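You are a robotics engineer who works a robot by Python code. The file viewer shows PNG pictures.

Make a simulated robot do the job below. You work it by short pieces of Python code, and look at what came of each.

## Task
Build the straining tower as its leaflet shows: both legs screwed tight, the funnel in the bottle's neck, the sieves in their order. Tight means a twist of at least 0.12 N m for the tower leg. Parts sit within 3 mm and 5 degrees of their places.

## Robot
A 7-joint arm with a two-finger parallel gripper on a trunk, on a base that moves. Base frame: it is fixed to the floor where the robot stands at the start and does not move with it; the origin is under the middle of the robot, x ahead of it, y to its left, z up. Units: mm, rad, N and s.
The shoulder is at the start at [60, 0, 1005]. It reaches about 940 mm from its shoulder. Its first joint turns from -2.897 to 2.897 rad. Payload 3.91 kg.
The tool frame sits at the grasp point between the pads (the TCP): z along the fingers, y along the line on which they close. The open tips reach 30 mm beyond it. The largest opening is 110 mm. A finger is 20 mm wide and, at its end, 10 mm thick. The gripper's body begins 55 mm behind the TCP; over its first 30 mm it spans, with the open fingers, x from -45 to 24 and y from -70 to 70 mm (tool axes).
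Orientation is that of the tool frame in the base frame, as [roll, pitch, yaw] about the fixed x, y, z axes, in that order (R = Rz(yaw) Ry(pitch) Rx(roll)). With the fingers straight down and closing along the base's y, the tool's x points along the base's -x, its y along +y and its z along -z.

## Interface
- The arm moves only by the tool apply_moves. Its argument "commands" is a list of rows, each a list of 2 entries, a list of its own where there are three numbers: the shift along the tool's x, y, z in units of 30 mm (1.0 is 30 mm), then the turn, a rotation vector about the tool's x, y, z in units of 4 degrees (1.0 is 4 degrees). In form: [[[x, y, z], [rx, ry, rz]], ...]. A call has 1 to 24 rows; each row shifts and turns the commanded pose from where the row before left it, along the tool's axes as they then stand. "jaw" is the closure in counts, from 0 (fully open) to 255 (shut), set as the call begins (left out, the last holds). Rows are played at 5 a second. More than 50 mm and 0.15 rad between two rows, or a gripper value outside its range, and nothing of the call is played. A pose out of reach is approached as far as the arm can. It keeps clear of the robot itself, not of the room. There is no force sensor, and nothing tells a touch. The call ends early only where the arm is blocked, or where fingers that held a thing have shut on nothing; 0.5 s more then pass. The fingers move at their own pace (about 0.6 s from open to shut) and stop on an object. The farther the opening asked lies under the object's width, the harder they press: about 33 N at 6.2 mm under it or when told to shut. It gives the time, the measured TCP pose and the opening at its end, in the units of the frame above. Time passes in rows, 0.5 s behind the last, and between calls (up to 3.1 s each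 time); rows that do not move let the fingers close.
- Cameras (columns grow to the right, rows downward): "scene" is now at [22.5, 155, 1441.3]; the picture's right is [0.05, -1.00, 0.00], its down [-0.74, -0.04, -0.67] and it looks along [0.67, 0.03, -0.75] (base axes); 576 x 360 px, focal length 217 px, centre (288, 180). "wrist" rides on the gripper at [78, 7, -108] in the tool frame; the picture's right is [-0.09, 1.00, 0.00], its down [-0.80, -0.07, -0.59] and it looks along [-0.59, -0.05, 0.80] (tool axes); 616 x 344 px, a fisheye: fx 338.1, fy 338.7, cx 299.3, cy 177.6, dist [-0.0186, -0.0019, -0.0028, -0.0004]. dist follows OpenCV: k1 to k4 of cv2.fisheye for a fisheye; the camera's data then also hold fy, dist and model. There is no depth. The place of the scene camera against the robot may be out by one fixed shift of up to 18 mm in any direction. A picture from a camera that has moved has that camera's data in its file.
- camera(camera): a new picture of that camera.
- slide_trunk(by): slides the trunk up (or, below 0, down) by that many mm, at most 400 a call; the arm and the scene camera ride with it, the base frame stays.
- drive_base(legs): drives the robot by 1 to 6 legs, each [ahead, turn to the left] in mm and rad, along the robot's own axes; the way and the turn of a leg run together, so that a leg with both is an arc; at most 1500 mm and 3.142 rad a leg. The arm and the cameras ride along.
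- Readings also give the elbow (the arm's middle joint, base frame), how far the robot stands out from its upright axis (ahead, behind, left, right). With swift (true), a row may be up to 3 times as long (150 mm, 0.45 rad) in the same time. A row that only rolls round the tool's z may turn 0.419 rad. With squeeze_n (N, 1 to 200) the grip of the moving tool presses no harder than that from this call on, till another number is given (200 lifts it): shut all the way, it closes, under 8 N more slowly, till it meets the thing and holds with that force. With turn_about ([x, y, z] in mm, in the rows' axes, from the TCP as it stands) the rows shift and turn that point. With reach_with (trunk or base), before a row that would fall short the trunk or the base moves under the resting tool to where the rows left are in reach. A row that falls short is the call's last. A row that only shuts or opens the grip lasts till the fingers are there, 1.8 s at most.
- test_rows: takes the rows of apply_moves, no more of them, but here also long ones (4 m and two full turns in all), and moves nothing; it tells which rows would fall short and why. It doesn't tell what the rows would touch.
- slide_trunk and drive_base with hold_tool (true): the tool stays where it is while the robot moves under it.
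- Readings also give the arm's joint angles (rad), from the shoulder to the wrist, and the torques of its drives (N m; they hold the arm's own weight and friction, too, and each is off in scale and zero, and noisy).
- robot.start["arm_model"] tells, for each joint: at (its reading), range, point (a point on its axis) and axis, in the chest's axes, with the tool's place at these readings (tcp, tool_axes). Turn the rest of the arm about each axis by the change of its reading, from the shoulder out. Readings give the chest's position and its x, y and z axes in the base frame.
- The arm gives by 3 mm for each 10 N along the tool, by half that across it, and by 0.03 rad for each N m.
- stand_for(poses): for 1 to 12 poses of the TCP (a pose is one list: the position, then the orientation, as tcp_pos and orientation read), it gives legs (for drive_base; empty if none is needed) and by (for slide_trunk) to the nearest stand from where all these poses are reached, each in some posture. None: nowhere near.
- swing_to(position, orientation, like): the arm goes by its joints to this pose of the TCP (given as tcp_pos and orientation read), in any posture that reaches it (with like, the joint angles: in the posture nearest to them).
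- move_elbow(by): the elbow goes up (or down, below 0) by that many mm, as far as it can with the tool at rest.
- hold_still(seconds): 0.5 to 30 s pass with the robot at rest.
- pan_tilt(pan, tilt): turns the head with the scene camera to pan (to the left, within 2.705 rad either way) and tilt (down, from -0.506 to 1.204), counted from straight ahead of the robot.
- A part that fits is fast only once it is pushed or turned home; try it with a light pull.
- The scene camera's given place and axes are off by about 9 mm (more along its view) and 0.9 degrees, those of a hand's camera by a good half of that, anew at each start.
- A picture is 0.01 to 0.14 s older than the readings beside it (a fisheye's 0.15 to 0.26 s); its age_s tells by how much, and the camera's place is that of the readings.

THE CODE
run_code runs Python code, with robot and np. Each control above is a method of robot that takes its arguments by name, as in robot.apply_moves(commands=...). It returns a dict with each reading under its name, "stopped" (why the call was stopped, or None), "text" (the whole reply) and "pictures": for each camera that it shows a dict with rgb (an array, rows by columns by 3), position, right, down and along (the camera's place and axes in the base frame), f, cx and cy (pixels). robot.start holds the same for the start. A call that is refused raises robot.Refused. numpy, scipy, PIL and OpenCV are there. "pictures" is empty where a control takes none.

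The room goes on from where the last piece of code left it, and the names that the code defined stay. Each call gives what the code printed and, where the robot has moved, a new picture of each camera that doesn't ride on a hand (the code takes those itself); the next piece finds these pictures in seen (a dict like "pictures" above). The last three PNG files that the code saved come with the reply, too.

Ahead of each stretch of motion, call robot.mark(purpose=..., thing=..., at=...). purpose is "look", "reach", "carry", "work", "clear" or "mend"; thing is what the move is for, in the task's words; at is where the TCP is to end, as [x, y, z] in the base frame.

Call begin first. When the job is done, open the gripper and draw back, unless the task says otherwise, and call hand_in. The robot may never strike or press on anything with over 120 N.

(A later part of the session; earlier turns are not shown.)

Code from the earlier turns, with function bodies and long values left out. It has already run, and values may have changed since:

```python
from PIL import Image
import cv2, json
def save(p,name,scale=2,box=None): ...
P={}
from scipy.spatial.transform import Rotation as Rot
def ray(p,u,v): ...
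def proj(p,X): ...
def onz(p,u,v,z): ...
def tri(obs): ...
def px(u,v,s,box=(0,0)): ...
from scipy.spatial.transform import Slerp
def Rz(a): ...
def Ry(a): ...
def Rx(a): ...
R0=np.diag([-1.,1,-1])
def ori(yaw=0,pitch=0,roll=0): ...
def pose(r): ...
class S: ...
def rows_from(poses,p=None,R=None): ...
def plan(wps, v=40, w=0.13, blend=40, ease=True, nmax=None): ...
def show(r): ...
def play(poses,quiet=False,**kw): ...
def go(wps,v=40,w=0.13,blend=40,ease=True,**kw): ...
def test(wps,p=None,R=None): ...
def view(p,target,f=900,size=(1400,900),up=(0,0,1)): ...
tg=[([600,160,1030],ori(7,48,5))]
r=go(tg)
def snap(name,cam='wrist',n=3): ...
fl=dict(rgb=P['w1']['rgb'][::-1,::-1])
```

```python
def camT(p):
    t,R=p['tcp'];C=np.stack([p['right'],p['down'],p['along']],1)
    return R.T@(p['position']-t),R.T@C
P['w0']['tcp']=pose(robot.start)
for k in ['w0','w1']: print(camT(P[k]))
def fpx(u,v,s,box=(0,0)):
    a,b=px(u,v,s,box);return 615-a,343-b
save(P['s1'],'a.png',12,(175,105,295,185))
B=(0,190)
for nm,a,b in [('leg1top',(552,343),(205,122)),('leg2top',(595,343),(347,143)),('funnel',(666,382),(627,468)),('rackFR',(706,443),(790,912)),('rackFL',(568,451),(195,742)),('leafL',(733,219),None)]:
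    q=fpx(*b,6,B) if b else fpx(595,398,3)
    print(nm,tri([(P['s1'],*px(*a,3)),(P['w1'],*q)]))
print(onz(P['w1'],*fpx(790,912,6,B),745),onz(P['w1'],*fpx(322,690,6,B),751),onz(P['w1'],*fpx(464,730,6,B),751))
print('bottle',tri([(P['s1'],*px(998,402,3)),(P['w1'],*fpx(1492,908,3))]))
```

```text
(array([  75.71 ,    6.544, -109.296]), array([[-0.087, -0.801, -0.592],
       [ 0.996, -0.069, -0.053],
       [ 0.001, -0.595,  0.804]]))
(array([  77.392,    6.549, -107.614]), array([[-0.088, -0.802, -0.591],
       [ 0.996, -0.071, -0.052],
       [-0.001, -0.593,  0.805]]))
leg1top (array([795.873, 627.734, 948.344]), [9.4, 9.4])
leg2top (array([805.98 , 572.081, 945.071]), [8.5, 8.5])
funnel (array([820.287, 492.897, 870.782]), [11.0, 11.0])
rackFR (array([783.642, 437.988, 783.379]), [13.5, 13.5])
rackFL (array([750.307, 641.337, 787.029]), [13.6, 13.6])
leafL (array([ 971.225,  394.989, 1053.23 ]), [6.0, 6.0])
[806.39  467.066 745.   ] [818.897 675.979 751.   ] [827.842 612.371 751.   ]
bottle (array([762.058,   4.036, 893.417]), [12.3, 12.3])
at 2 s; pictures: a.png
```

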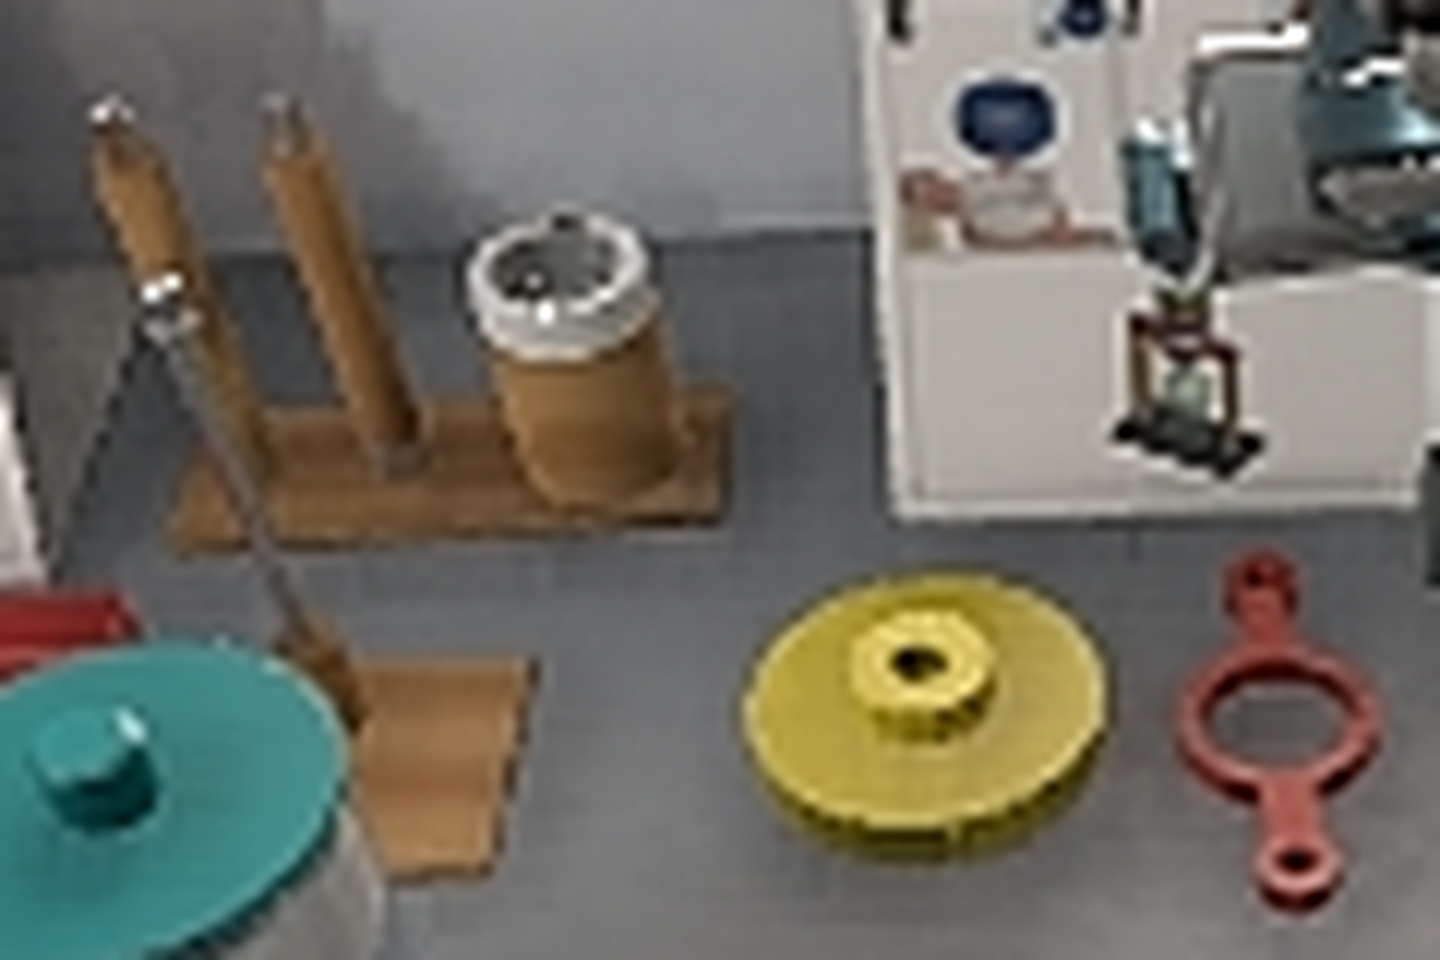

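```python
from scipy.optimize import least_squares
def corr(p,c):
    C=np.stack([p['right'],p['down'],p['along']],1);q=dict(p)
    C2=C@Rot.from_rotvec(np.radians(c[3:6])).as_matrix()
    q['position']=p['position']+C@c[:3];q['right'],q['down'],q['along']=C2.T;return q
M=[('s1',px(723,600,3),'w0',px(924,385,2.5),20),('s1',px(839,602,3),'w0',px(652,403,2.5),20),('s1',px(712,574,3),'w0',px(958,438,2.5),12),('s1',px(860,577,3),'w0',px(625,461,2.5),12),
('s1',px(331,690,3),'w0',px(1524,173,2.5),3),('s1',px(448,684,3),'w0',px(1395,177,2.5),3),('s1',px(476,607,3),'w0',px(1377,330,2.5),5),('s1',px(943,522,3),'w0',px(490,588,2.5),25),('s1',px(1052,577,3),'w0',px(270,492,2.5),25),('s0',px(1140,618,3),'w0',px(153,436,2.5),3),('s0',px(1104,530,3),'w0',px(246,586,2.5),6),
('s1',px(110,110,12,(175,105)),'w1',fpx(205,122,6,B),None),('s1',px(280,105,12,(175,105)),'w1',fpx(347,143,6,B),None),('s1',px(557,265,12,(175,105)),'w1',fpx(627,468,6,B),None),('s1',px(725,520,12,(175,105)),'w1',fpx(790,912,6,B),2),('s1',px(165,550,12,(175,105)),'w1',fpx(195,742,6,B),2),('s1',px(733,219,3),'w1',fpx(595,398,3),None),('s1',px(998,402,3),'w1',fpx(1492,908,3),None),('s1',px(490,231,3),'w1',fpx(131,418,3),None),('s1',px(533,460,3),'w1',fpx(85,725,6,B),0)]
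X0=np.array([tri([(P[a],*u),(P[b],*v)])[0] if h is None else onz(P[b],*v,760+h) for a,u,b,v,h in M])
def res(x):
    cs,cw,zt=x[:6],x[6:12],x[12];X=x[13:].reshape(-1,3);r=[cs/[12,12,12,.6,.6,.6],cw/[3,3,4,.35,.35,.35]]
    for (a,u,b,v,h),Xi in zip(M,X):
        r+=[(proj(corr(P[a],cs),Xi)[0]-u)/.6,(proj(corr(P[b],cw),Xi)[0]-v)/1.]
        if h is not None:r.append([(Xi[2]-zt-h)/3])
    return np.concatenate(r)
o=least_squares(res,np.r_[np.zeros(12),760,X0.ravel()]);print(o.cost,o.x[:13]);print(np.sqrt(np.diag(np.linalg.inv(o.jac.T@o.jac)))[:13]);print(o.x[13:].reshape(-1,3))
CS,CW,ZT=o.x[:6],o.x[6:12],o.x[12]
s=corr(P['s1'],CS)
print('table leg foot',onz(s,*px(735,852,3),0),onz(s,*px(752,850,3),0),onz(s,*px(205,900,3),0))
for z in [200,300,400]:print('base corner',onz(s,*px(785,873,3),z))
for nm,q in dict(leafR=(1030,438,0),leafL=(750,445,0),bottle=(989,465,0),lid=(913,472,8),green=(943,522,25),blue=(1031,519,25),orange=(1052,577,25),glass=(963,605,0),bridge=(845,495,10),brown=(1090,492,0),pitch=(595,615,0),edge1=(700,685,0),edge2=(1100,655,0),edge0=(300,717,0),peelR=(532,460,0)).items():
    print(nm,onz(s,*px(*q[:2],3),ZT+q[2]))
```

```text
11.110582618905735 [  3.32   12.577  28.119  -0.668   0.322   0.134   0.158   0.244  -4.932  -0.2    -0.124  -0.485 786.396]
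[5.815 6.211 5.395 0.432 0.385 0.279 2.902 2.827 2.324 0.315 0.247 0.28  6.909]
[[ 466.308  332.845  806.181]
 [ 466.837  198.49   806.904]
 [ 506.789  354.352  798.518]
 [ 508.426  176.605  798.936]
 [ 340.643  729.422  789.874]
 [ 355.392  610.147  788.317]
 [ 451.976  622.126  791.456]
 [ 590.643   77.104  810.97 ]
 [ 507.287  -47.366  811.517]
 [ 472.128 -147.86   788.963]
 [ 605.602 -132.356  792.632]
 [ 757.976  585.586  948.83 ]
 [ 766.237  533.124  947.433]
 [ 779.968  462.339  877.895]
 [ 752.597  415.43   789.392]
 [ 725.288  612.225  788.399]
 [ 892.79   361.354 1050.756]
 [ 724.312   10.529  901.948]
 [ 843.401  660.478 1049.918]
 [ 710.877  655.91   785.492]]
table leg foot [413.445 430.27    0.   ] [418.748 396.338   0.   ] [ 281.875 1442.665    0.   ]
base corner [329.679 299.499 200.   ]
base corner [305.111 287.341 300.   ]
base corner [280.543 275.183 400.   ]
leafR [792.289 -61.613 786.396]
leafL [757.38  351.079 786.396]
bottle [729.877   4.151 786.396]
lid [701.617 112.964 794.396]
green [592.563  76.741 811.396]
blue [602.814 -34.799 811.396]
orange [510.279 -47.82  811.396]
glass [483.369  54.791 786.396]
bridge [650.068 204.439 796.396]
brown [ 681.235 -129.75   786.396]
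pitch [449.957 482.756 786.396]
edge1 [365.653 342.032 786.396]
edge2 [422.075 -93.427 786.396]
edge0 [310.953 746.154 786.396]
peelR [710.47  657.413 786.396]
at 2 s; pictures: none, as the robot has not moved
```

```python
AM=robot.start['arm_model']
def fk(q,r=None):
    R=np.eye(3);t=np.zeros(3)
    for qi,a,pt,ax in zip(q,AM['at'],AM['point'],AM['axis']):
        ax=np.array(ax)/np.linalg.norm(ax);Q=Rot.from_rotvec(ax*(qi-a)).as_matrix();pt=np.array(pt)
        t=t+R@(pt-Q@pt);R=R@Q
    p=R@AM['tcp']+t;A=R@np.array(AM['tool_axes']).T
    if r is not None:
        C=np.array(r['chest axes']).T;return C@p+r['chest position'],C@A
    return p,A
print(fk(S.last['joint angles'],S.last)[0],S.last['tcp_pos'])
P['w1']['rd']=S.last;P['w1']['cmd']=(S.p,S.R);P['w0']['rd']=robot.start
def snap(name,cam='wrist',n=3):
    ps=[robot.camera(camera=cam)['pictures'][cam] for i in range(n)]
    p=dict(ps[-1]);p['rgb']=np.mean([q['rgb'] for q in ps],0).round().astype(np.uint8)
    p['tcp']=pose(S.last);p['width']=S.last['width'];p['rd']=S.last;p['cmd']=(S.p,S.R);P[name]=p;return p
tg=[([490,60,1090],ori(0))]
robot.mark(purpose='reach',thing='tower leg',at=tg[0][0])
go(tg)
robot.mark(purpose='look',thing='floor beside the base',at=tg[0][0])
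S.last=robot.pan_tilt(pan=1.9,tilt=0.9);print(S.last['text'])
snap('w2');snap('s2','scene');save(P['w2'],'a.png',3)
```

```text
[ 600.359  160.18  1032.11 ] [600.9, 160.2, 1032.0]
t 4.6 tcp [ 491.2   60.9 1091.4] err [1.2 0.9 1.4] roterr [ 0.034 -0.115  0.206] w 110.1 stop None
  q [0.197, 0.152, 0.375, 1.761, -0.058, 1.237, 0.19] tq [0.03, -11.41, 0.11, -7.98, -0.1, -0.01, 0.06] elbow [154.8, -4.8, 1373.7] chest [-0.5, 0.2, 1005.3]
t: 6.8
tcp_pos: [491.6, 60.9, 1091.3]
orientation: [-3.141, 0.002, -3.138]
width: 110.1
joint angles: [0.197, 0.152, 0.375, 1.761, -0.059, 1.237, 0.19]
joint torques: [-0.06, -11.39, 0.27, -7.51, -0.01, 0.01, 0.08]
elbow: [154.8, -4.8, 1373.7]
trunk travel left (down, up): [-450.0, 160.0]
robot x, y, heading: [-0.0, 0.5, -0.002]
stands out: [536.0, 250.0, 270.0, 258.0]
chest position: [-0.4, 0.2, 1005.3]
chest axes: [[1.0, 0.0, 0.0], [0.0, 1.0, -0.0001], [0.0, 0.0001, 1.0]]
head pan, tilt: [1.902, 0.902]
at 7 s; pictures: scene, a.png
```

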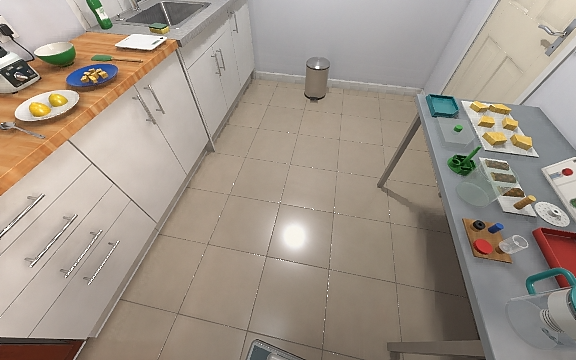

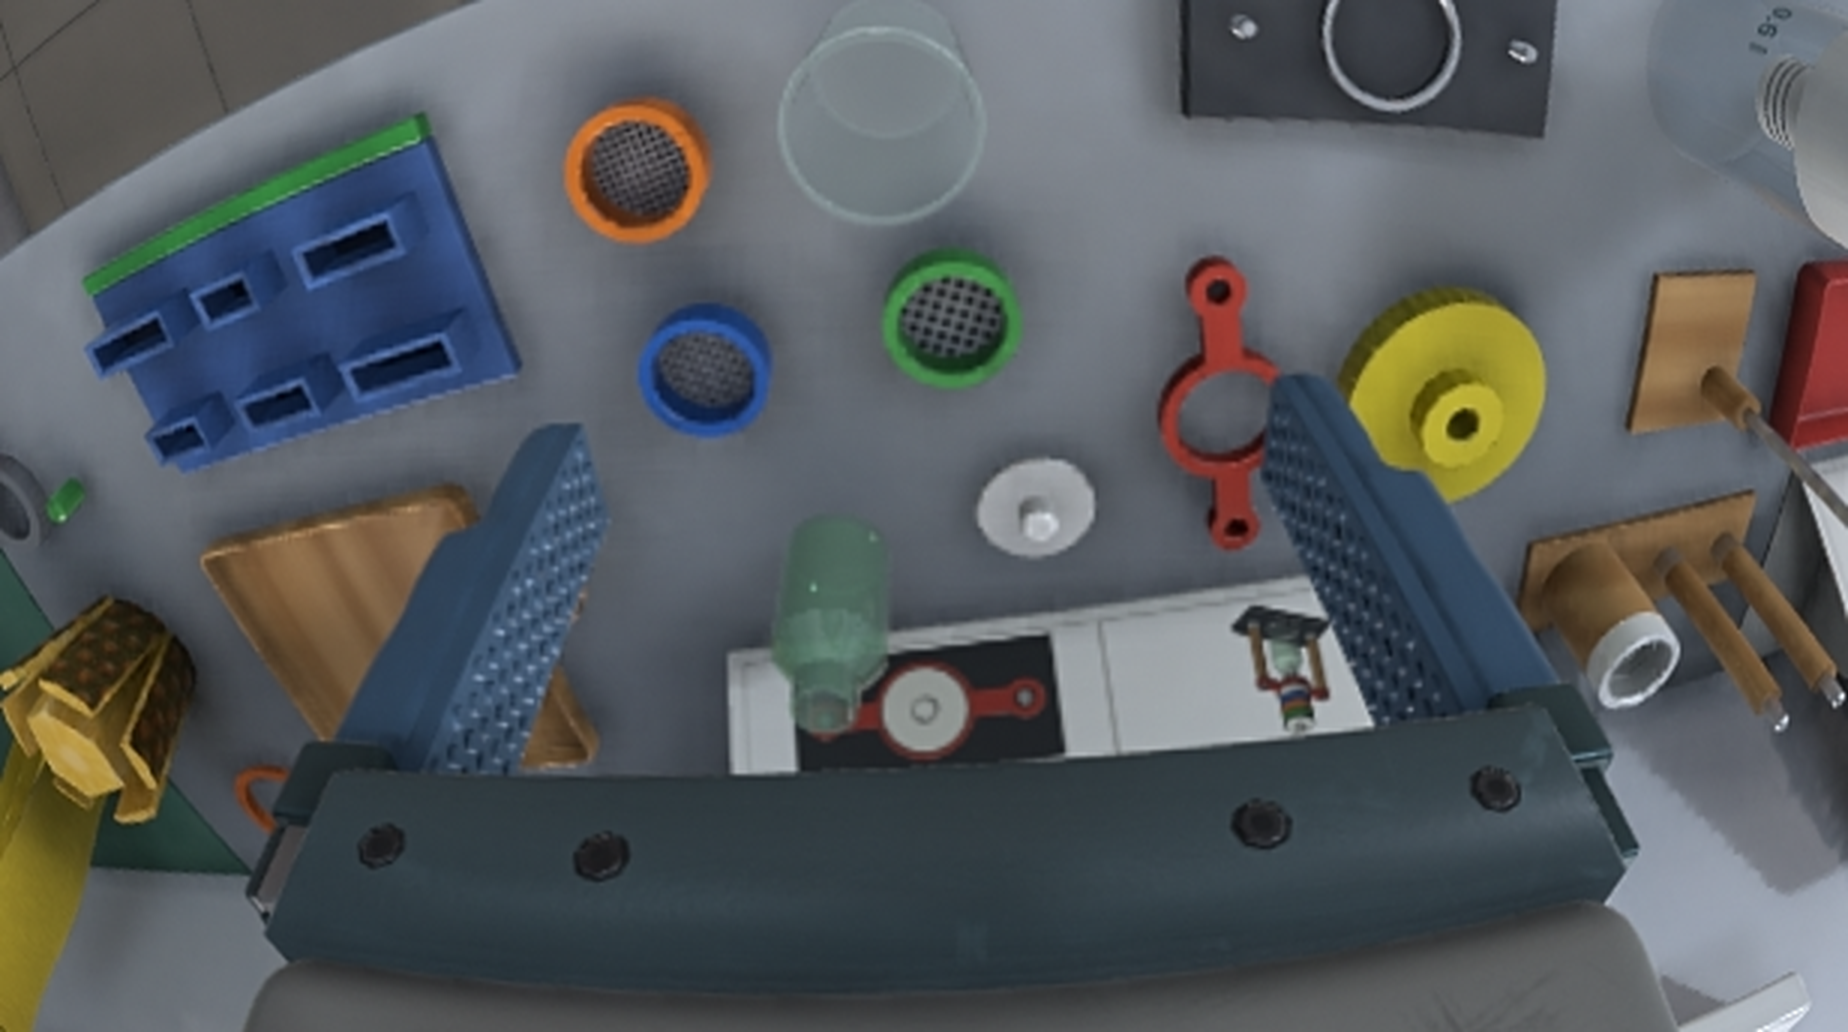

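```python
OB={}
def ob(name,pic,uv,sig=1.0): OB.setdefault(name,{})[pic]=(np.array(uv,float),sig)
names=['studL','studR','plFarL','plFarR','b1','b2','b3','green','orange','tr1','tr2','leg1','leg2','funnel','rackFR','rackFL','leafTL','bottle','peelTR','peelBR']
for n,(a,u,b,v,h) in zip(names,M): ob(n,'s1',u,.7);ob(n,b,v)
for n,q in dict(studL=(1525,53),studR=(1244,27),plFarL=(1544,137),plFarR=(1188,116),green=(952,323),orange=(636,176),blue=(704,376),tr1=(428,113),tr2=(518,372),leg1=(1837,699),leg2=(1781,722),funnel=(1638,668),rackFR=(1531,542),rackFL=(1753,491),bottle=(824,709),leafBR=(728,651),yel=(1463,423),brN=(1218,289),brF=(1235,527),knob=(1039,521),rk1=(1631,431),rk2=(1658,272)).items(): ob(n,'w2',px(*q,3))
B1=(175,105)
for n,q in dict(yel=(918,660),brN=(1297,860),brF=(1258,576),rk1=(538,658),rk2=(490,876)).items(): ob(n,'s1',px(*q,12,B1),.7)
ob('blue','s1',px(1031,518,3),.7);ob('leafBR','s1',px(1030,438,3),.7);ob('knob','s1',px(914,465,3),.7)
ob('pknob','s1',px(547,502,3),1);ob('pknob','w0',px(1337,572,2.5),3)
FLAT={'b1':2,'b2':2,'rackFR':2,'rackFL':2,'peelBR':0,'leafBR':0,'rk2':2}
CT=np.array([77.3,6.5,-108.0]);CR=Rot.from_matrix([camT(P[k])[1] for k in ['w0','w1','w2']]).mean().as_matrix()
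print(camT(P['w2'])[0])
def ba():
    global CAM,PT,CS,CW,ZT
    ns=[n for n in OB if len(OB[n])>1];pics=sorted({k for n in ns for k in OB[n]})
    X0=np.array([tri([(corr(P[k],CS if k[0]=='s' else CW),*uv) for k,(uv,s) in OB[n].items()])[0] for n in ns]);m=len(pics)
    def cams(x): return {k:corr(corr(P[k],x[13+6*i:19+6*i]),x[:6] if k[0]=='s' else x[6:12]) for i,k in enumerate(pics)}
    idx={k:[i for i,n in enumerate(ns) if k in OB[n]] for k in pics}
    def res(x):
        X=x[13+6*m:].reshape(-1,3);C=cams(x)
        r=[x[:6]/[12,12,14,.6,.6,.6],x[6:12]/[3,3,4,.35,.35,.35],(x[13:13+6*m].reshape(-1,6)/[.5,.5,.5,.07,.07,.07]).ravel()]
        for k in pics: r.append(((proj(C[k],X[idx[k]])-[OB[ns[i]][k][0] for i in idx[k]])/np.array([OB[ns[i]][k][1] for i in idx[k]])[:,None]).ravel())
        r.append([(X[ns.index(n),2]-x[12]-h)/2 for n,h in FLAT.items() if n in ns])
        return np.concatenate(r)
    o=least_squares(res,np.r_[CS,CW,ZT,np.zeros(6*m),X0.ravel()],loss='soft_l1',f_scale=2);x=o.x
    sd=np.sqrt(np.diag(np.linalg.inv(o.jac.T@o.jac)))
    CS,CW,ZT=x[:6],x[6:12],x[12];CAM=cams(x);PT=dict(zip(ns,x[13+6*m:].reshape(-1,3)))
    print('cost',o.cost,'CS',CS,'CW',CW,'+-',sd[6:12],'ZT',ZT,sd[12])
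    for i,n in enumerate(ns): print(n,PT[n].round(1),sd[13+6*m+3*i:][:3].round(1),{k:round(float(np.linalg.norm(proj(CAM[k],PT[n])[0]-uv)),1) for k,(uv,s) in OB[n].items()})
ba()
s=CAM['s1'];s2=corr(P['s2'],CS)
print('table leg foot',onz(s,*px(735,852,3),0),onz(s,*px(752,850,3),0),onz(s2,390,342,0),onz(s2,390,352,0))
print('counter',onz(s2,98,338,0),onz(s2,212,153,0),onz(s2,0,200,900))
```

```text
[  78.159    6.717 -108.661]
cost 12.862985908009865 CS [ 3.059 12.938 24.785 -0.785  0.336  0.071] CW [-0.025 -1.092 -4.849 -0.062  0.001 -0.534] +- [2.891 2.432 2.165 0.291 0.221 0.18 ] ZT 782.932693809767 4.570027678224708
studL [466.4 334.4 802. ] [3.3 3.6 3.7] {'s1': 0.7, 'w0': 0.4, 'w2': 0.1}
studR [467.  198.5 802.3] [3.3 3.4 3.5] {'s1': 0.3, 'w0': 0.2, 'w2': 0.3}
plFarL [506.6 355.9 794.8] [3.4 3.7 3.9] {'s1': 0.2, 'w0': 0.1, 'w2': 0.1}
plFarR [507.  176.9 796.5] [3.5 3.5 3.7] {'s1': 0.4, 'w0': 0.2, 'w2': 0.3}
b1 [339.  734.6 785.3] [2.7 7.9 5. ] {'s1': 0.3, 'w0': 0.6}
b2 [353.9 613.4 784.6] [2.7 6.2 5. ] {'s1': 0.5, 'w0': 0.5}
b3 [449.3 623.3 790.4] [ 8.9 14.2 14.7] {'s1': 0.2, 'w0': 0.1}
green [595.8  74.4 801.7] [4.  3.6 4.5] {'s1': 0.7, 'w0': 0.3, 'w2': 0.5}
orange [514.6 -53.1 800.2] [4.  3.8 5. ] {'s1': 0.6, 'w0': 1.7, 'w2': 0.9}
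tr1 [ 473.8 -150.5  782.9] [4.1 4.3 5. ] {'s1': 0.5, 'w0': 0.2, 'w2': 0.6}
tr2 [ 607.2 -134.7  787.8] [4.9 4.6 5.8] {'s1': 0.1, 'w0': 0.3, 'w2': 0.2}
leg1 [759.4 588.4 945.5] [3.9 6.5 3.4] {'s1': 0.1, 'w1': 0.3, 'w2': 0.6}
leg2 [768.1 536.  944.2] [4.1 6.1 3.4] {'s1': 0.2, 'w1': 0.2, 'w2': 0.4}
funnel [779.9 463.4 874.8] [5.2 6.3 4.4] {'s1': 0.2, 'w1': 0.2, 'w2': 0.4}
rackFR [753.1 417.5 785.4] [4.6 5.4 4.8] {'s1': 0.4, 'w1': 0.4, 'w2': 0.5}
rackFL [725.3 614.4 784.8] [4.  7.1 4.7] {'s1': 0.3, 'w1': 0.3, 'w2': 0.3}
leafTL [ 895.4  363.4 1048.2] [7.  4.9 3.1] {'s1': 0.5, 'w1': 0.3}
bottle [728.4   8.4 897.7] [4.2 4.1 4.4] {'s1': 0.5, 'w1': 0.3, 'w2': 0.1}
peelTR [ 844.9  664.3 1047.2] [5.4 7.  3.2] {'s1': 0.5, 'w1': 0.5}
peelBR [710.2 657.8 782.3] [4.3 7.6 4.7] {'s1': 0.3, 'w1': 0.5}
blue [613.1 -39.3 799.7] [ 6.6  4.5 10. ] {'w2': 0.0, 's1': 0.0}
leafBR [796.8 -63.5 782.8] [5.8 4.4 5. ] {'w2': 0.3, 's1': 0.4}
yel [648.4 324.  817. ] [5.2 5.3 6.8] {'w2': 0.1, 's1': 0.1}
brN [588.4 195.1 791.6] [4.8 4.1 7.5] {'w2': 0.0, 's1': 0.0}
brF [722.3 216.7 792.4] [8.4 4.9 9.9] {'w2': 0.1, 's1': 0.1}
knob [703.3 111.4 803. ] [ 9.3  3.9 11.4] {'w2': 0.1, 's1': 0.1}
rk1 [670.6 463.2 792.7] [5.3 6.6 6.8] {'w2': 0.3, 's1': 0.3}
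rk2 [575.2 457.2 785.3] [3.2 5.4 4.7] {'w2': 0.5, 's1': 0.4}
pknob [449.7 472.6 970.6] [15.7 14.  15.1] {'s1': 0.1, 'w0': 0.4}
table leg foot [408.03  429.367   0.   ] [413.364 395.416   0.   ] [396.98 434.55   0.  ] [398.972 392.112   0.   ]
counter [-1054.949   -39.659     0.   ] [-1197.124  1340.194     0.   ] [-955.2    294.069  900.   ]
at 7 s; pictures: none, as the robot has not moved
```

```python
def sim(legs):
    x=y=h=0;mn=1e9
    for d,a in legs:
        for i in range(200):
            h+=a/400;x+=d/200*np.cos(h);y+=d/200*np.sin(h);h+=a/400
            for L in [(398,392),(395,432),(438,397)]:
                l=np.array([[np.cos(h),np.sin(h)],[-np.sin(h),np.cos(h)]])@(np.array(L)-[x,y])
                mn=min(mn,np.linalg.norm(np.maximum(np.abs(l)-[252,260],0)))
    sh=np.array([x+60*np.cos(h),y+60*np.sin(h)])
    return np.round([x,y,np.degrees(h),mn]),sh.round(),[round(np.linalg.norm(PT[n][:2]-sh)) for n in ['leg1','leg2','funnel','studL','studR','bottle']]
for c,h in [((105,215),25),((100,240),20),((95,260),15),((90,280),15),((110,240),20)]:
    ch=np.arctan2(c[1],c[0]);hh=np.radians(h);b=2*(ch-hh);d=np.hypot(*c)*(b/2)/np.sin(b/2)
    L=[[0,hh+b],[d,-b]];print(np.round(L,3).tolist(),sim(L))
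e=lambda R:Rot.from_matrix(R).as_euler('xyz').tolist()
print(robot.stand_for(poses=[[759,588,920]+e(ori(0)),[759,588,1000]+e(ori(0)),[466,334,930]+e(ori(0)),[467,198,930]+e(ori(0)),[728,8,880]+e(ori(0)),[514,-53,810]+e(ori(0)),[467,266,1080]+e(ori(0))])['text'])
```

```text
[[0.0, 1.797], [258.765, -1.36]] (array([105., 215.,  25.,  88.]), array([159., 240.]), [694, 677, 659, 321, 311, 614])
[[0.0, 2.003], [292.18, -1.654]] (array([100., 240.,  20.,  80.]), array([156., 261.]), [686, 671, 656, 319, 317, 625])
[[0.0, 2.179], [324.247, -1.917]] (array([ 95., 260.,  15.,  75.]), array([153., 276.]), [682, 668, 654, 319, 323, 634])
[[0.0, 2.258], [349.268, -1.996]] (array([ 90., 280.,  15.,  74.]), array([148., 296.]), [678, 665, 654, 321, 334, 648])
[[0.0, 1.933], [293.768, -1.584]] (array([110., 240.,  20.,  71.]), array([166., 261.]), [678, 662, 646, 309, 307, 616])
legs: [[0.0, 0.983], [270.4, 0.0], [0.0, -0.721]]
by: 0.0
at 7 s; pictures: scene
```

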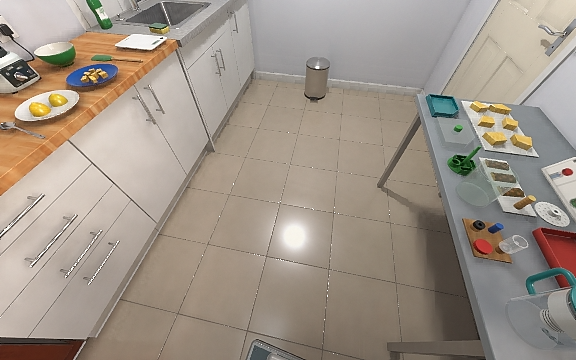

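```python
robot.mark(purpose='reach',thing='tower leg',at=[525,480,1090])
r=robot.drive_base(legs=[[0,1.8],[266,-1.37]]);print(r['text'])
S.last=robot.pan_tilt(pan=-0.55,tilt=0.82);print(S.last['text'])
S.p,S.R=pose(S.last)
snap('w3');snap('s3','scene');save(P['w3'],'a.png',3);save(P['s3'],'b.png',3)
```

```text
t: 14.8
tcp_pos: [533.4, 478.5, 1091.2]
orientation: [3.141, 0.003, -2.714]
width: 110.1
joint angles: [0.195, 0.154, 0.374, 1.761, -0.059, 1.237, 0.19]
joint torques: [-0.59, -11.76, 0.62, -7.72, -0.08, 0.07, 0.02]
elbow: [251.0, 280.3, 1374.9]
trunk travel left (down, up): [-450.0, 160.0]
robot x, y, heading: [111.9, 220.1, 0.423]
stands out: [537.0, 252.0, 270.0, 258.0]
chest position: [110.5, 221.8, 1006.0]
chest axes: [[0.9112, 0.4121, -0.0007], [-0.4121, 0.9112, -0.0001], [0.0006, 0.0003, 1.0]]
head pan, tilt: [1.902, 0.902]
cut short: leg 2
t: 17.4
tcp_pos: [531.6, 476.7, 1091.8]
orientation: [3.141, 0.004, -2.714]
width: 110.1
joint angles: [0.195, 0.154, 0.375, 1.761, -0.059, 1.237, 0.19]
joint torques: [0.14, -11.3, 0.25, -7.76, 0.02, -0.03, 0.04]
elbow: [251.7, 282.6, 1375.8]
trunk travel left (down, up): [-450.0, 160.0]
robot x, y, heading: [111.7, 220.0, 0.423]
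stands out: [537.0, 252.0, 258.0, 258.0]
chest position: [107.6, 221.6, 1004.3]
chest axes: [[0.9112, 0.412, 0.0], [-0.412, 0.9112, -0.0001], [0.0, 0.0001, 1.0]]
head pan, tilt: [-0.548, 0.82]
at 17 s; pictures: scene, a.png, b.png
```

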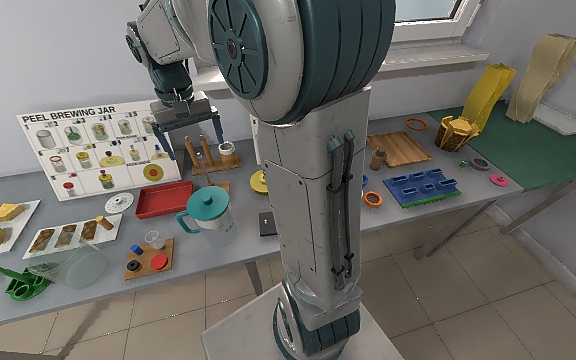

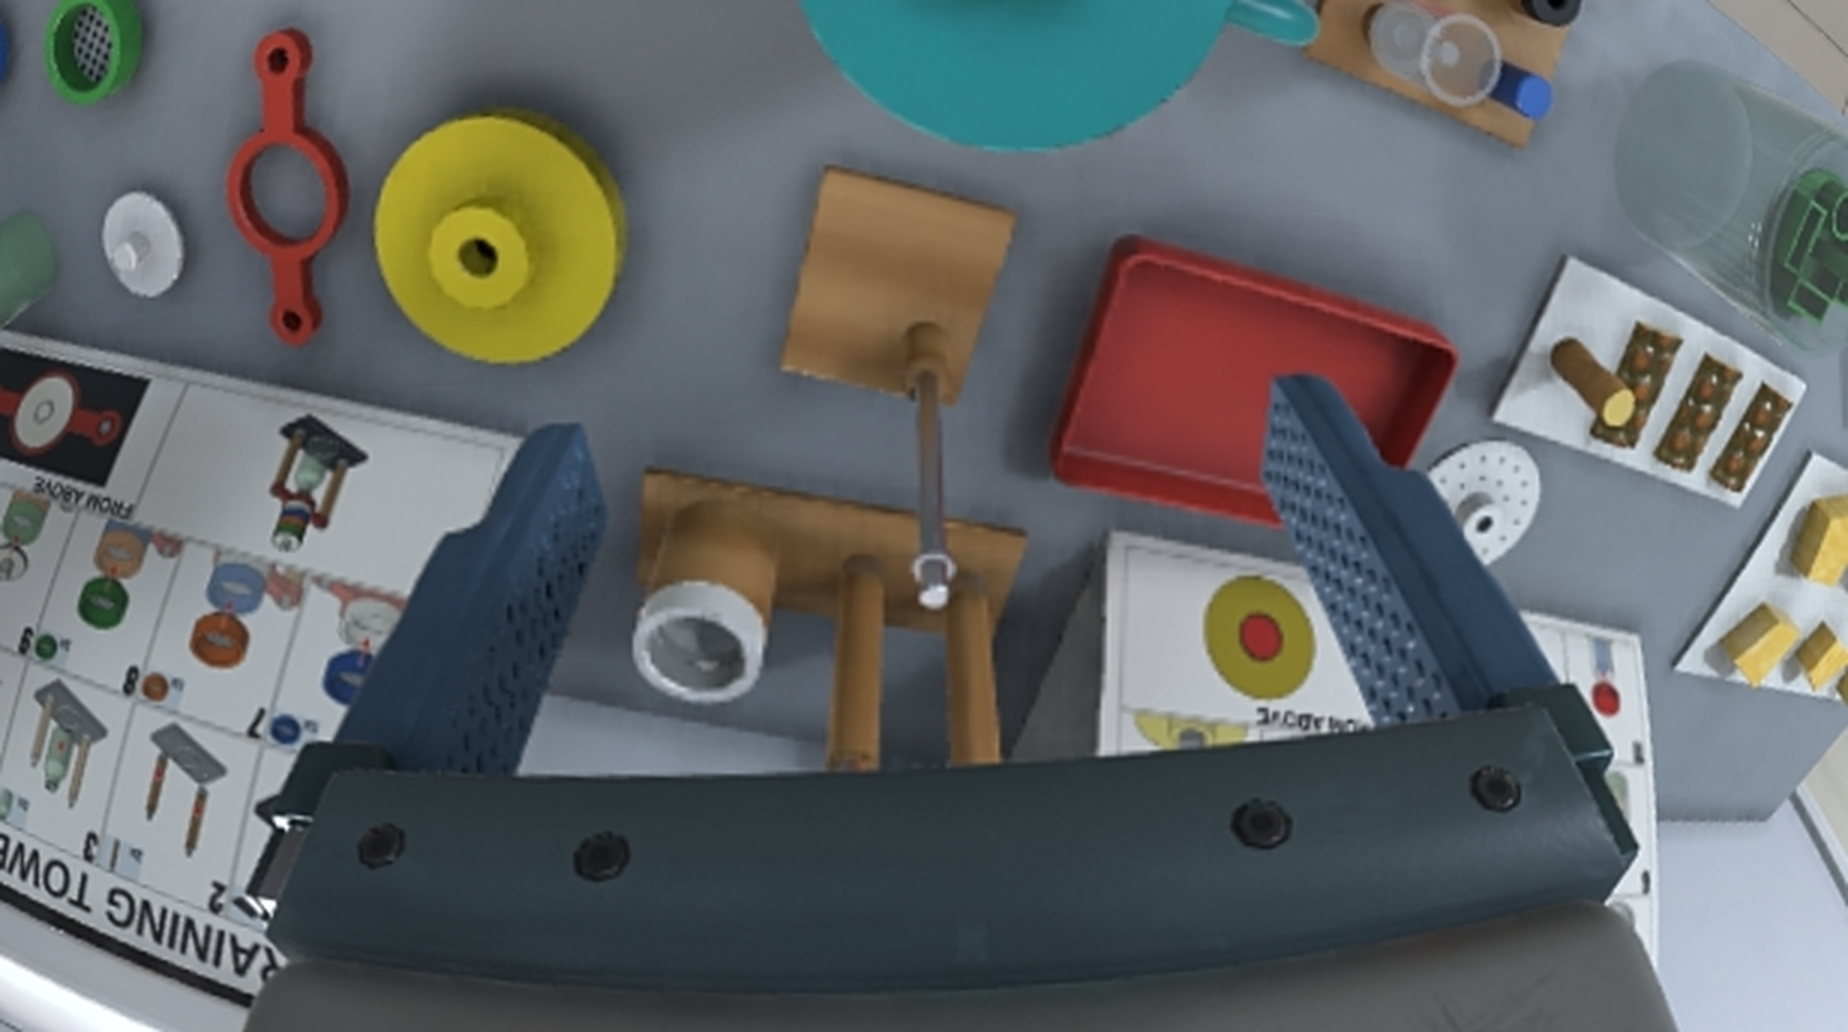

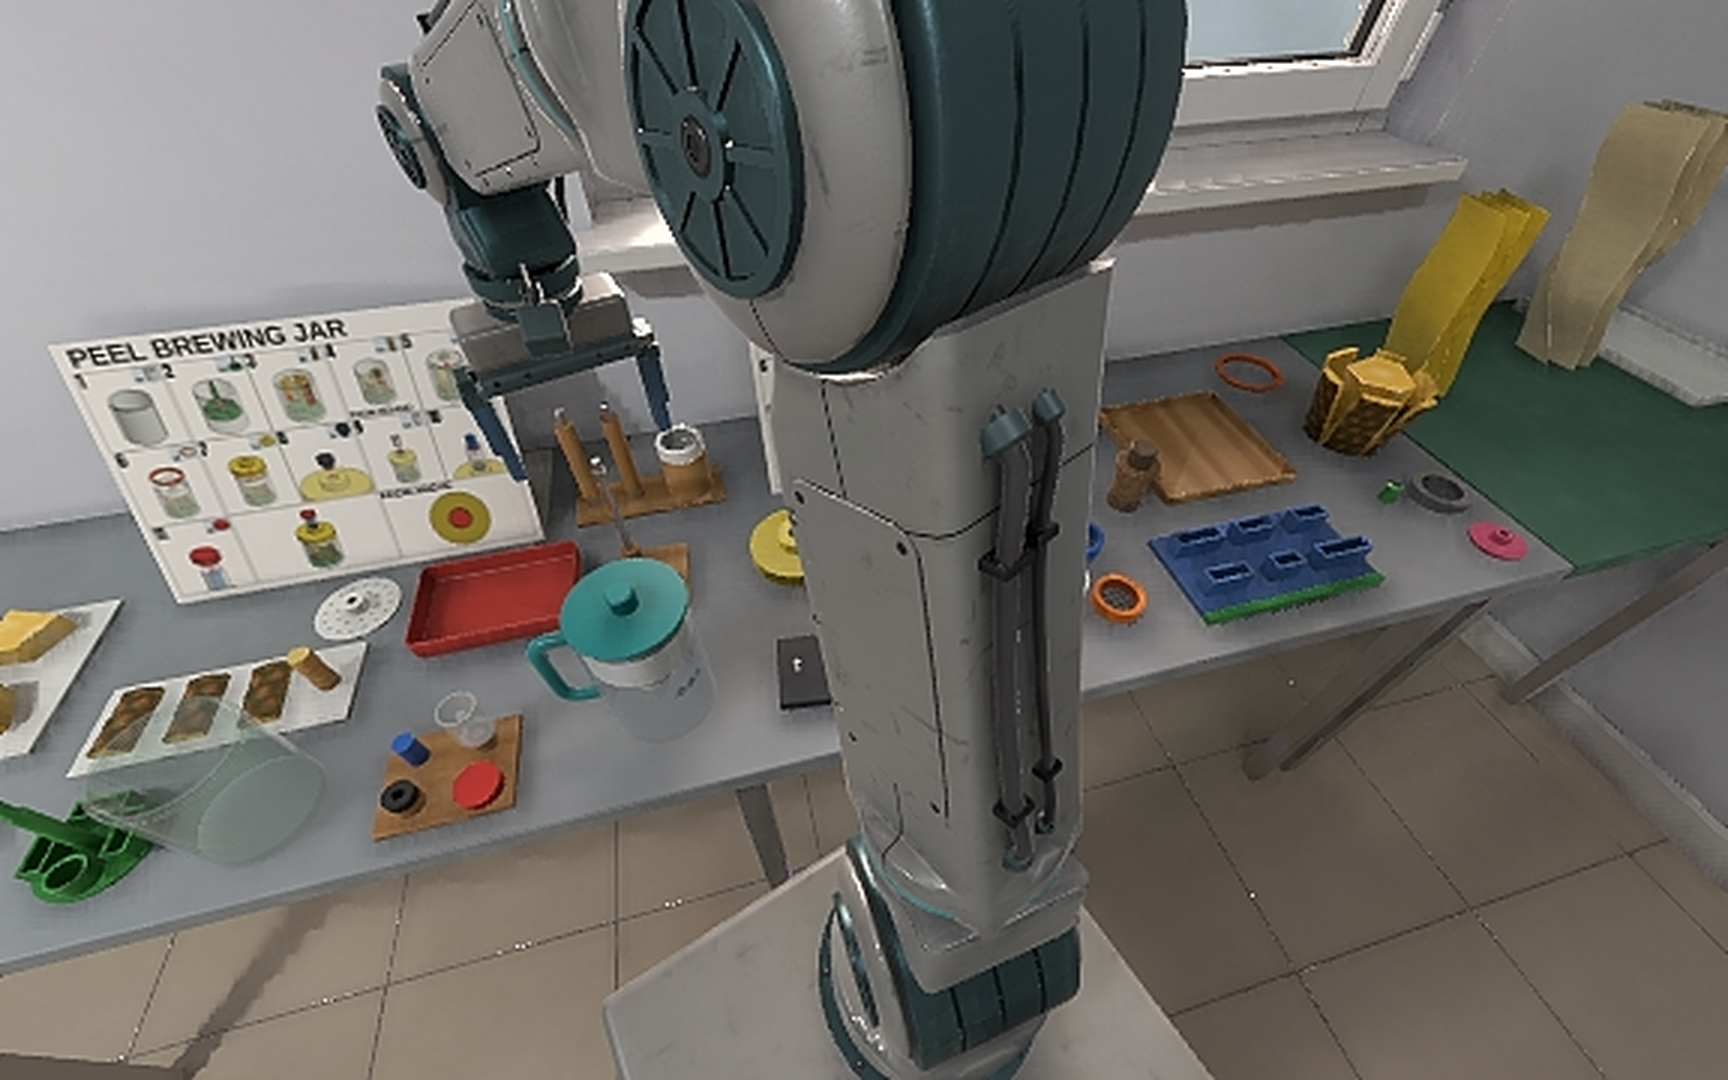

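```python
print(r['stopped'],camT(P['w3'])[0])
for n,q in dict(funnel=(697,653),rackFR=(646,469),rackFL=(1027,530),yel=(477,256),brN=(275,59),brF=(289,320),knob=(122,259),rk1=(781,369),rk2=(827,167),green=(84,50),peelBR=(1112,532),b3=(1524,148),rod=(933,595)).items(): ob(n,'w3',px(*q,3))
ob('rod','s1',px(160,287,12,B1),.7)
for n,q in dict(rod=(595,461),pknob=(618,592),leg1=(559,412),leg2=(604,406),studL=(797,663),b1=(373,838),b2=(516,806),b3=(521,715)).items(): ob(n,'s3',px(*q,3),2)
ob('plid','s1',px(552,517,3),1);ob('plid','s3',px(624,607,3),1)
ba()
for q in [(800,5),(900,115),(1020,151),(1140,115),(1225,25)]: print(onz(CAM['w3'],*px(*q,3),PT['plid'][2]))
```

```text
None [  74.681    8.14  -108.495]
cost 157.90015108208246 CS [ 3.821 10.479 18.602 -1.17   0.166  0.141] CW [ 0.296 -3.543 -6.564 -0.029  0.003 -0.398] +- [2.433 2.304 1.728 0.244 0.19  0.15 ] ZT 779.816412573073 2.4564746660774714
studL [464.1 336.1 800.8] [2.8 2.8 3.6] {'s1': 0.8, 'w0': 0.5, 'w2': 0.1, 's3': 0.2}
studR [464.4 199.6 801. ] [2.8 2.7 3.3] {'s1': 0.4, 'w0': 0.2, 'w2': 0.3}
plFarL [504.5 357.7 793.4] [3.  3.  3.8] {'s1': 0.4, 'w0': 0.3, 'w2': 0.1}
plFarR [504.5 177.9 795.1] [3.  2.7 3.5] {'s1': 0.4, 'w0': 0.1, 'w2': 0.3}
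b1 [337.2 743.2 781.8] [2.4 4.6 3.1] {'s1': 0.1, 'w0': 0.1, 's3': 0.4}
b2 [352.1 619.4 781.3] [2.5 3.9 3.1] {'s1': 0.9, 'w0': 0.9, 's3': 0.9}
b3 [485.5 690.3 726. ] [3.  4.1 4.7] {'s1': 3.9, 'w0': 0.5, 'w3': 64.4, 's3': 8.5}
green [594.2  74.7 799.1] [3.5 3.  3.1] {'s1': 0.6, 'w0': 0.1, 'w2': 0.6, 'w3': 0.3}
orange [511.9 -53.2 798.1] [3.6 3.3 4.7] {'s1': 0.5, 'w0': 1.7, 'w2': 0.9}
tr1 [ 470.8 -151.1  780.3] [3.7 3.8 4.6] {'s1': 0.7, 'w0': 0.1, 'w2': 0.7}
tr2 [ 604.9 -135.4  785.1] [4.6 4.1 5.4] {'s1': 0.2, 'w0': 0.4, 'w2': 0.2}
leg1 [761.1 593.9 943. ] [3.6 5.  2.8] {'s1': 0.1, 'w1': 0.4, 'w2': 0.6, 's3': 0.2}
leg2 [770.  541.3 941.4] [3.7 4.9 2.8] {'s1': 0.2, 'w1': 0.3, 'w2': 0.4, 's3': 0.6}
funnel [782.1 468.7 870.2] [3.  3.3 2.4] {'s1': 0.3, 'w1': 0.5, 'w2': 0.3, 'w3': 0.7}
rackFR [753.1 420.5 781.9] [3.2 3.3 2.4] {'s1': 0.3, 'w1': 0.4, 'w2': 0.4, 'w3': 0.2}
rackFL [723.5 616.8 782.2] [3.  3.7 2.7] {'s1': 0.7, 'w1': 0.0, 'w2': 0.8, 'w3': 0.9}
leafTL [ 898.   365.8 1046.1] [6.7 4.3 2.7] {'s1': 0.5, 'w1': 0.3}
bottle [729.1   7.7 893.6] [4.2 3.6 4.2] {'s1': 0.4, 'w1': 0.1, 'w2': 0.1}
peelTR [ 846.8  669.4 1045.9] [5.1 5.8 2.8] {'s1': 0.6, 'w1': 0.6}
peelBR [709.3 660.8 779.6] [3.  3.9 2.8] {'s1': 0.9, 'w1': 0.3, 'w3': 0.5}
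blue [610.9 -39.4 797.5] [ 6.5  4.1 10.1] {'w2': 0.0, 's1': 0.0}
leafBR [795.9 -64.1 779.7] [5.2 3.7 3.2] {'w2': 0.3, 's1': 0.5}
yel [647.4 326.2 814.4] [3.2 3.  2.8] {'w2': 0.1, 's1': 0.2, 'w3': 0.1}
brN [587.  196.3 789.2] [3.3 2.9 3.1] {'w2': 0.2, 's1': 0.1, 'w3': 0.3}
brF [721.  217.8 790.1] [3.8 3.2 3.2] {'w2': 0.2, 's1': 0.2, 'w3': 0.1}
knob [702.4 111.7 802.1] [4.1 3.1 3.5] {'w2': 0.8, 's1': 0.4, 'w3': 1.2}
rk1 [673.5 470.  786.1] [3.4 3.2 3.6] {'w2': 0.4, 's1': 0.5, 'w3': 0.3}
rk2 [575.2 460.7 782.2] [2.7 2.9 2.7] {'w2': 0.8, 's1': 0.3, 'w3': 0.6}
pknob [456.  482.1 963. ] [10.3  8.6 10.2] {'s1': 0.1, 'w0': 0.5, 's3': 0.5}
rod [638.3 527.3 964.4] [5.4 3.6 6.1] {'w3': 0.0, 's1': 0.1, 's3': 0.3}
plid [452.8 481.6 945.8] [11.3  7.7 13.6] {'s1': 0.3, 's3': 0.2}
[489.315 436.548 945.833]
[508.726 469.681 945.833]
[506.896 501.906 945.833]
[485.622 527.049 945.833]
[453.757 537.503 945.833]
at 17 s; pictures: none, as the robot has not moved
```

```python
del OB['b3']['w3']
def J(w): return int(round(255*(1-w/110)))
tg=[([762,536,1003],ori(27))]
test(tg+[([769,539,912],ori(27)),([760,591,912],ori(27)),([760,591,1000],ori(27))])
robot.mark(purpose='reach',thing='tower leg',at=[769,539,912])
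go(tg,jaw=J(52))
snap('w4');save(P['w4'],'a.png',3);print(camT(P['w4'])[0],fk(S.last['joint angles'],S.last)[0])
```

```text
every row is in reach
t 19.5 tcp [ 761.4  537.1 1001.9] err [-0.6  1.1 -1.1] roterr [ 0.107  0.118 -0.324] w 52.3 stop None
  q [0.091, 0.88, 0.288, 0.855, -0.22, 1.433, 0.084] tq [-0.12, -23.77, 1.19, -7.5, -0.05, -0.06, 0.08] elbow [457.1, 358.1, 1220.3] chest [107.5, 221.5, 1004.3]
[  76.66     6.064 -108.108] [ 760.395  537.196 1001.305]
at 20 s; pictures: scene, a.png
```

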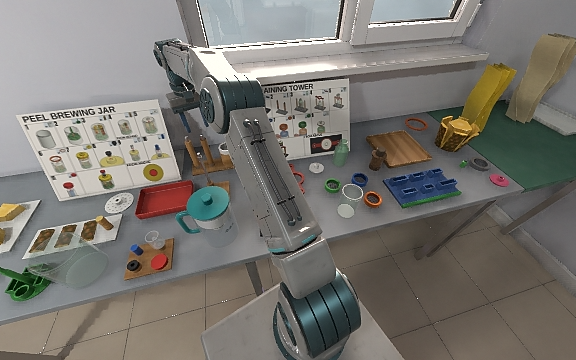

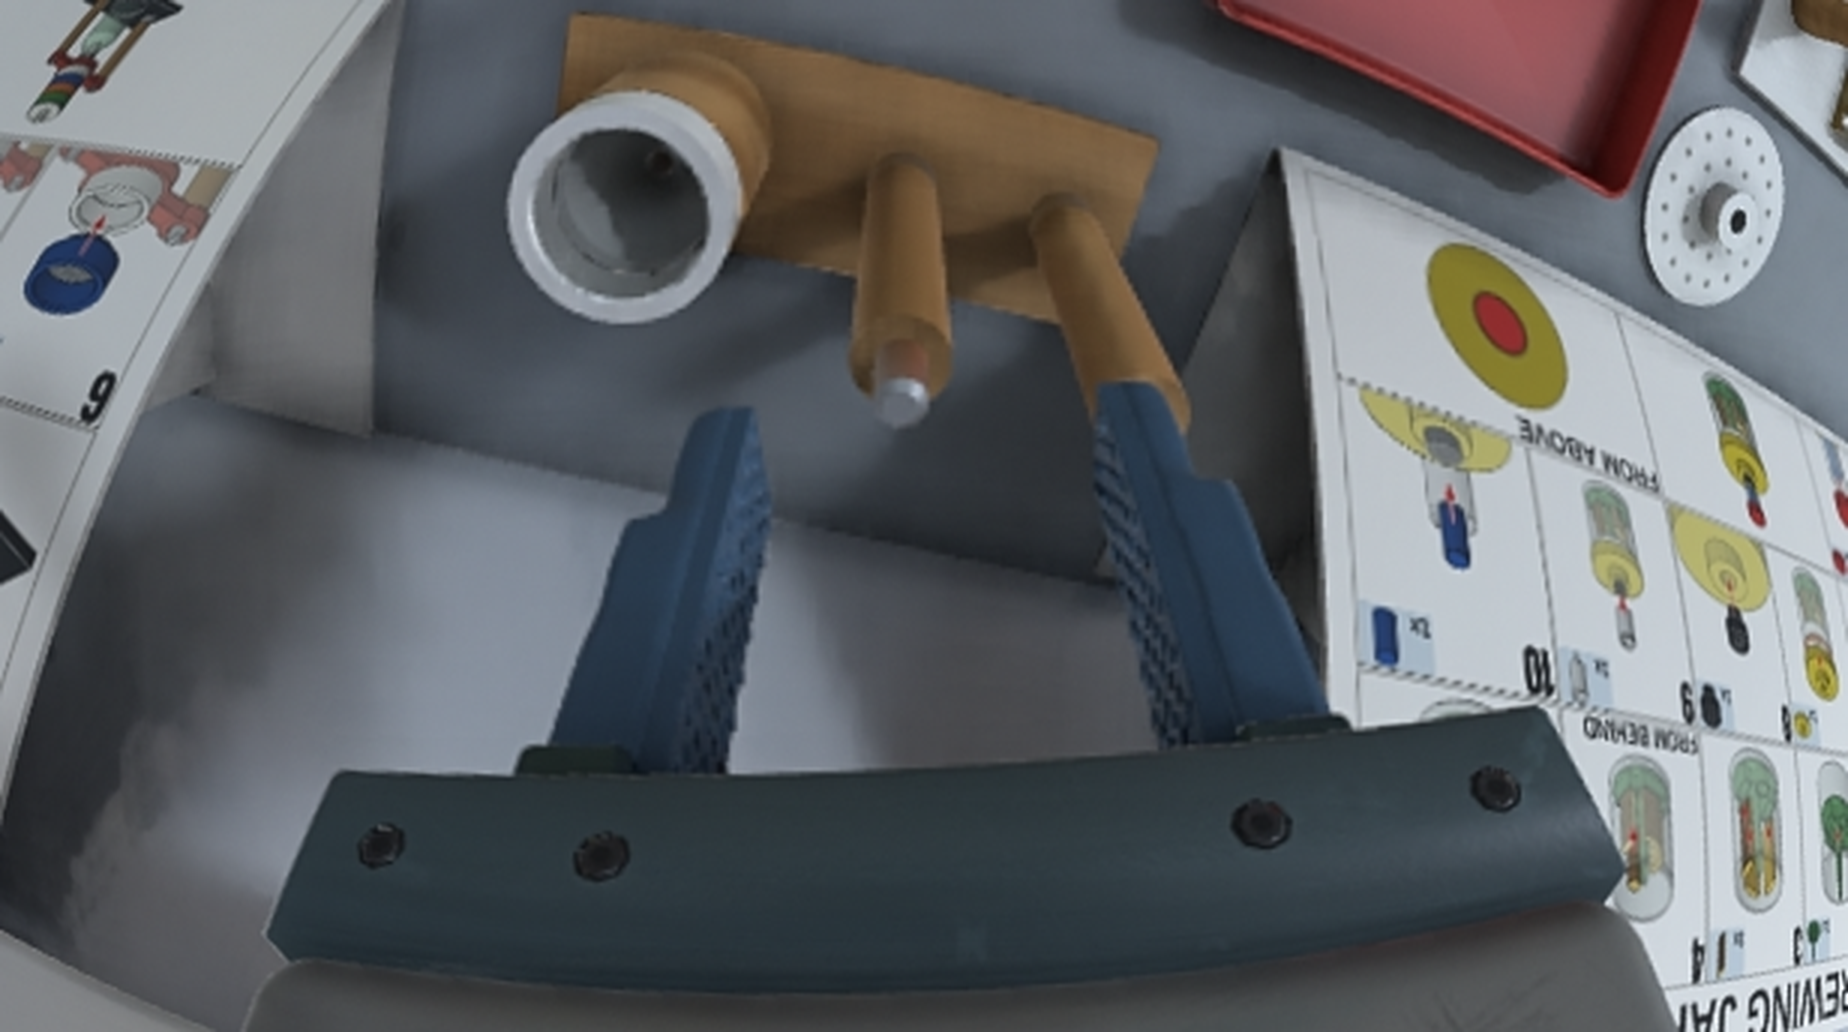

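```python
from PIL import ImageDraw
def tiles(items,name,s=12,half=24,cols=3):
    W=2*half*s;rows=(len(items)+cols-1)//cols;im=Image.new('RGB',(W*cols,W*rows));bs=[]
    for i,(k,u,v) in enumerate(items):
        b=(int(round(u))-half,int(round(v))-half);bs.append(b)
        t=Image.fromarray(P[k]['rgb']).crop((b[0],b[1],b[0]+2*half,b[1]+2*half)).resize((W,W),Image.BICUBIC);d=ImageDraw.Draw(t)
        for a in range(2*half):
            if (b[0]+a)%10==0: d.line([((a+.5)*s,0),((a+.5)*s,10)],fill='yellow');d.text(((a+.5)*s+2,10),str(b[0]+a),fill='yellow')
            if (b[1]+a)%10==0: d.line([(0,(a+.5)*s),(10,(a+.5)*s)],fill='yellow');d.text((12,(a+.5)*s-5),str(b[1]+a),fill='yellow')
        im.paste(t,((i%cols)*W,(i//cols)*W))
    im.save(name)
    def f(u,v):
        i=int(v//W)*cols+int(u//W);return px(u%W,v%W,s,bs[i])
    return f
f1=tiles([('w2',192,160),('w2',428,143),('w4',300,125),('w4',248,155),('w4',370,146),('w0',193,160)],'a.png')
```

```text
at 20 s; pictures: a.png
```

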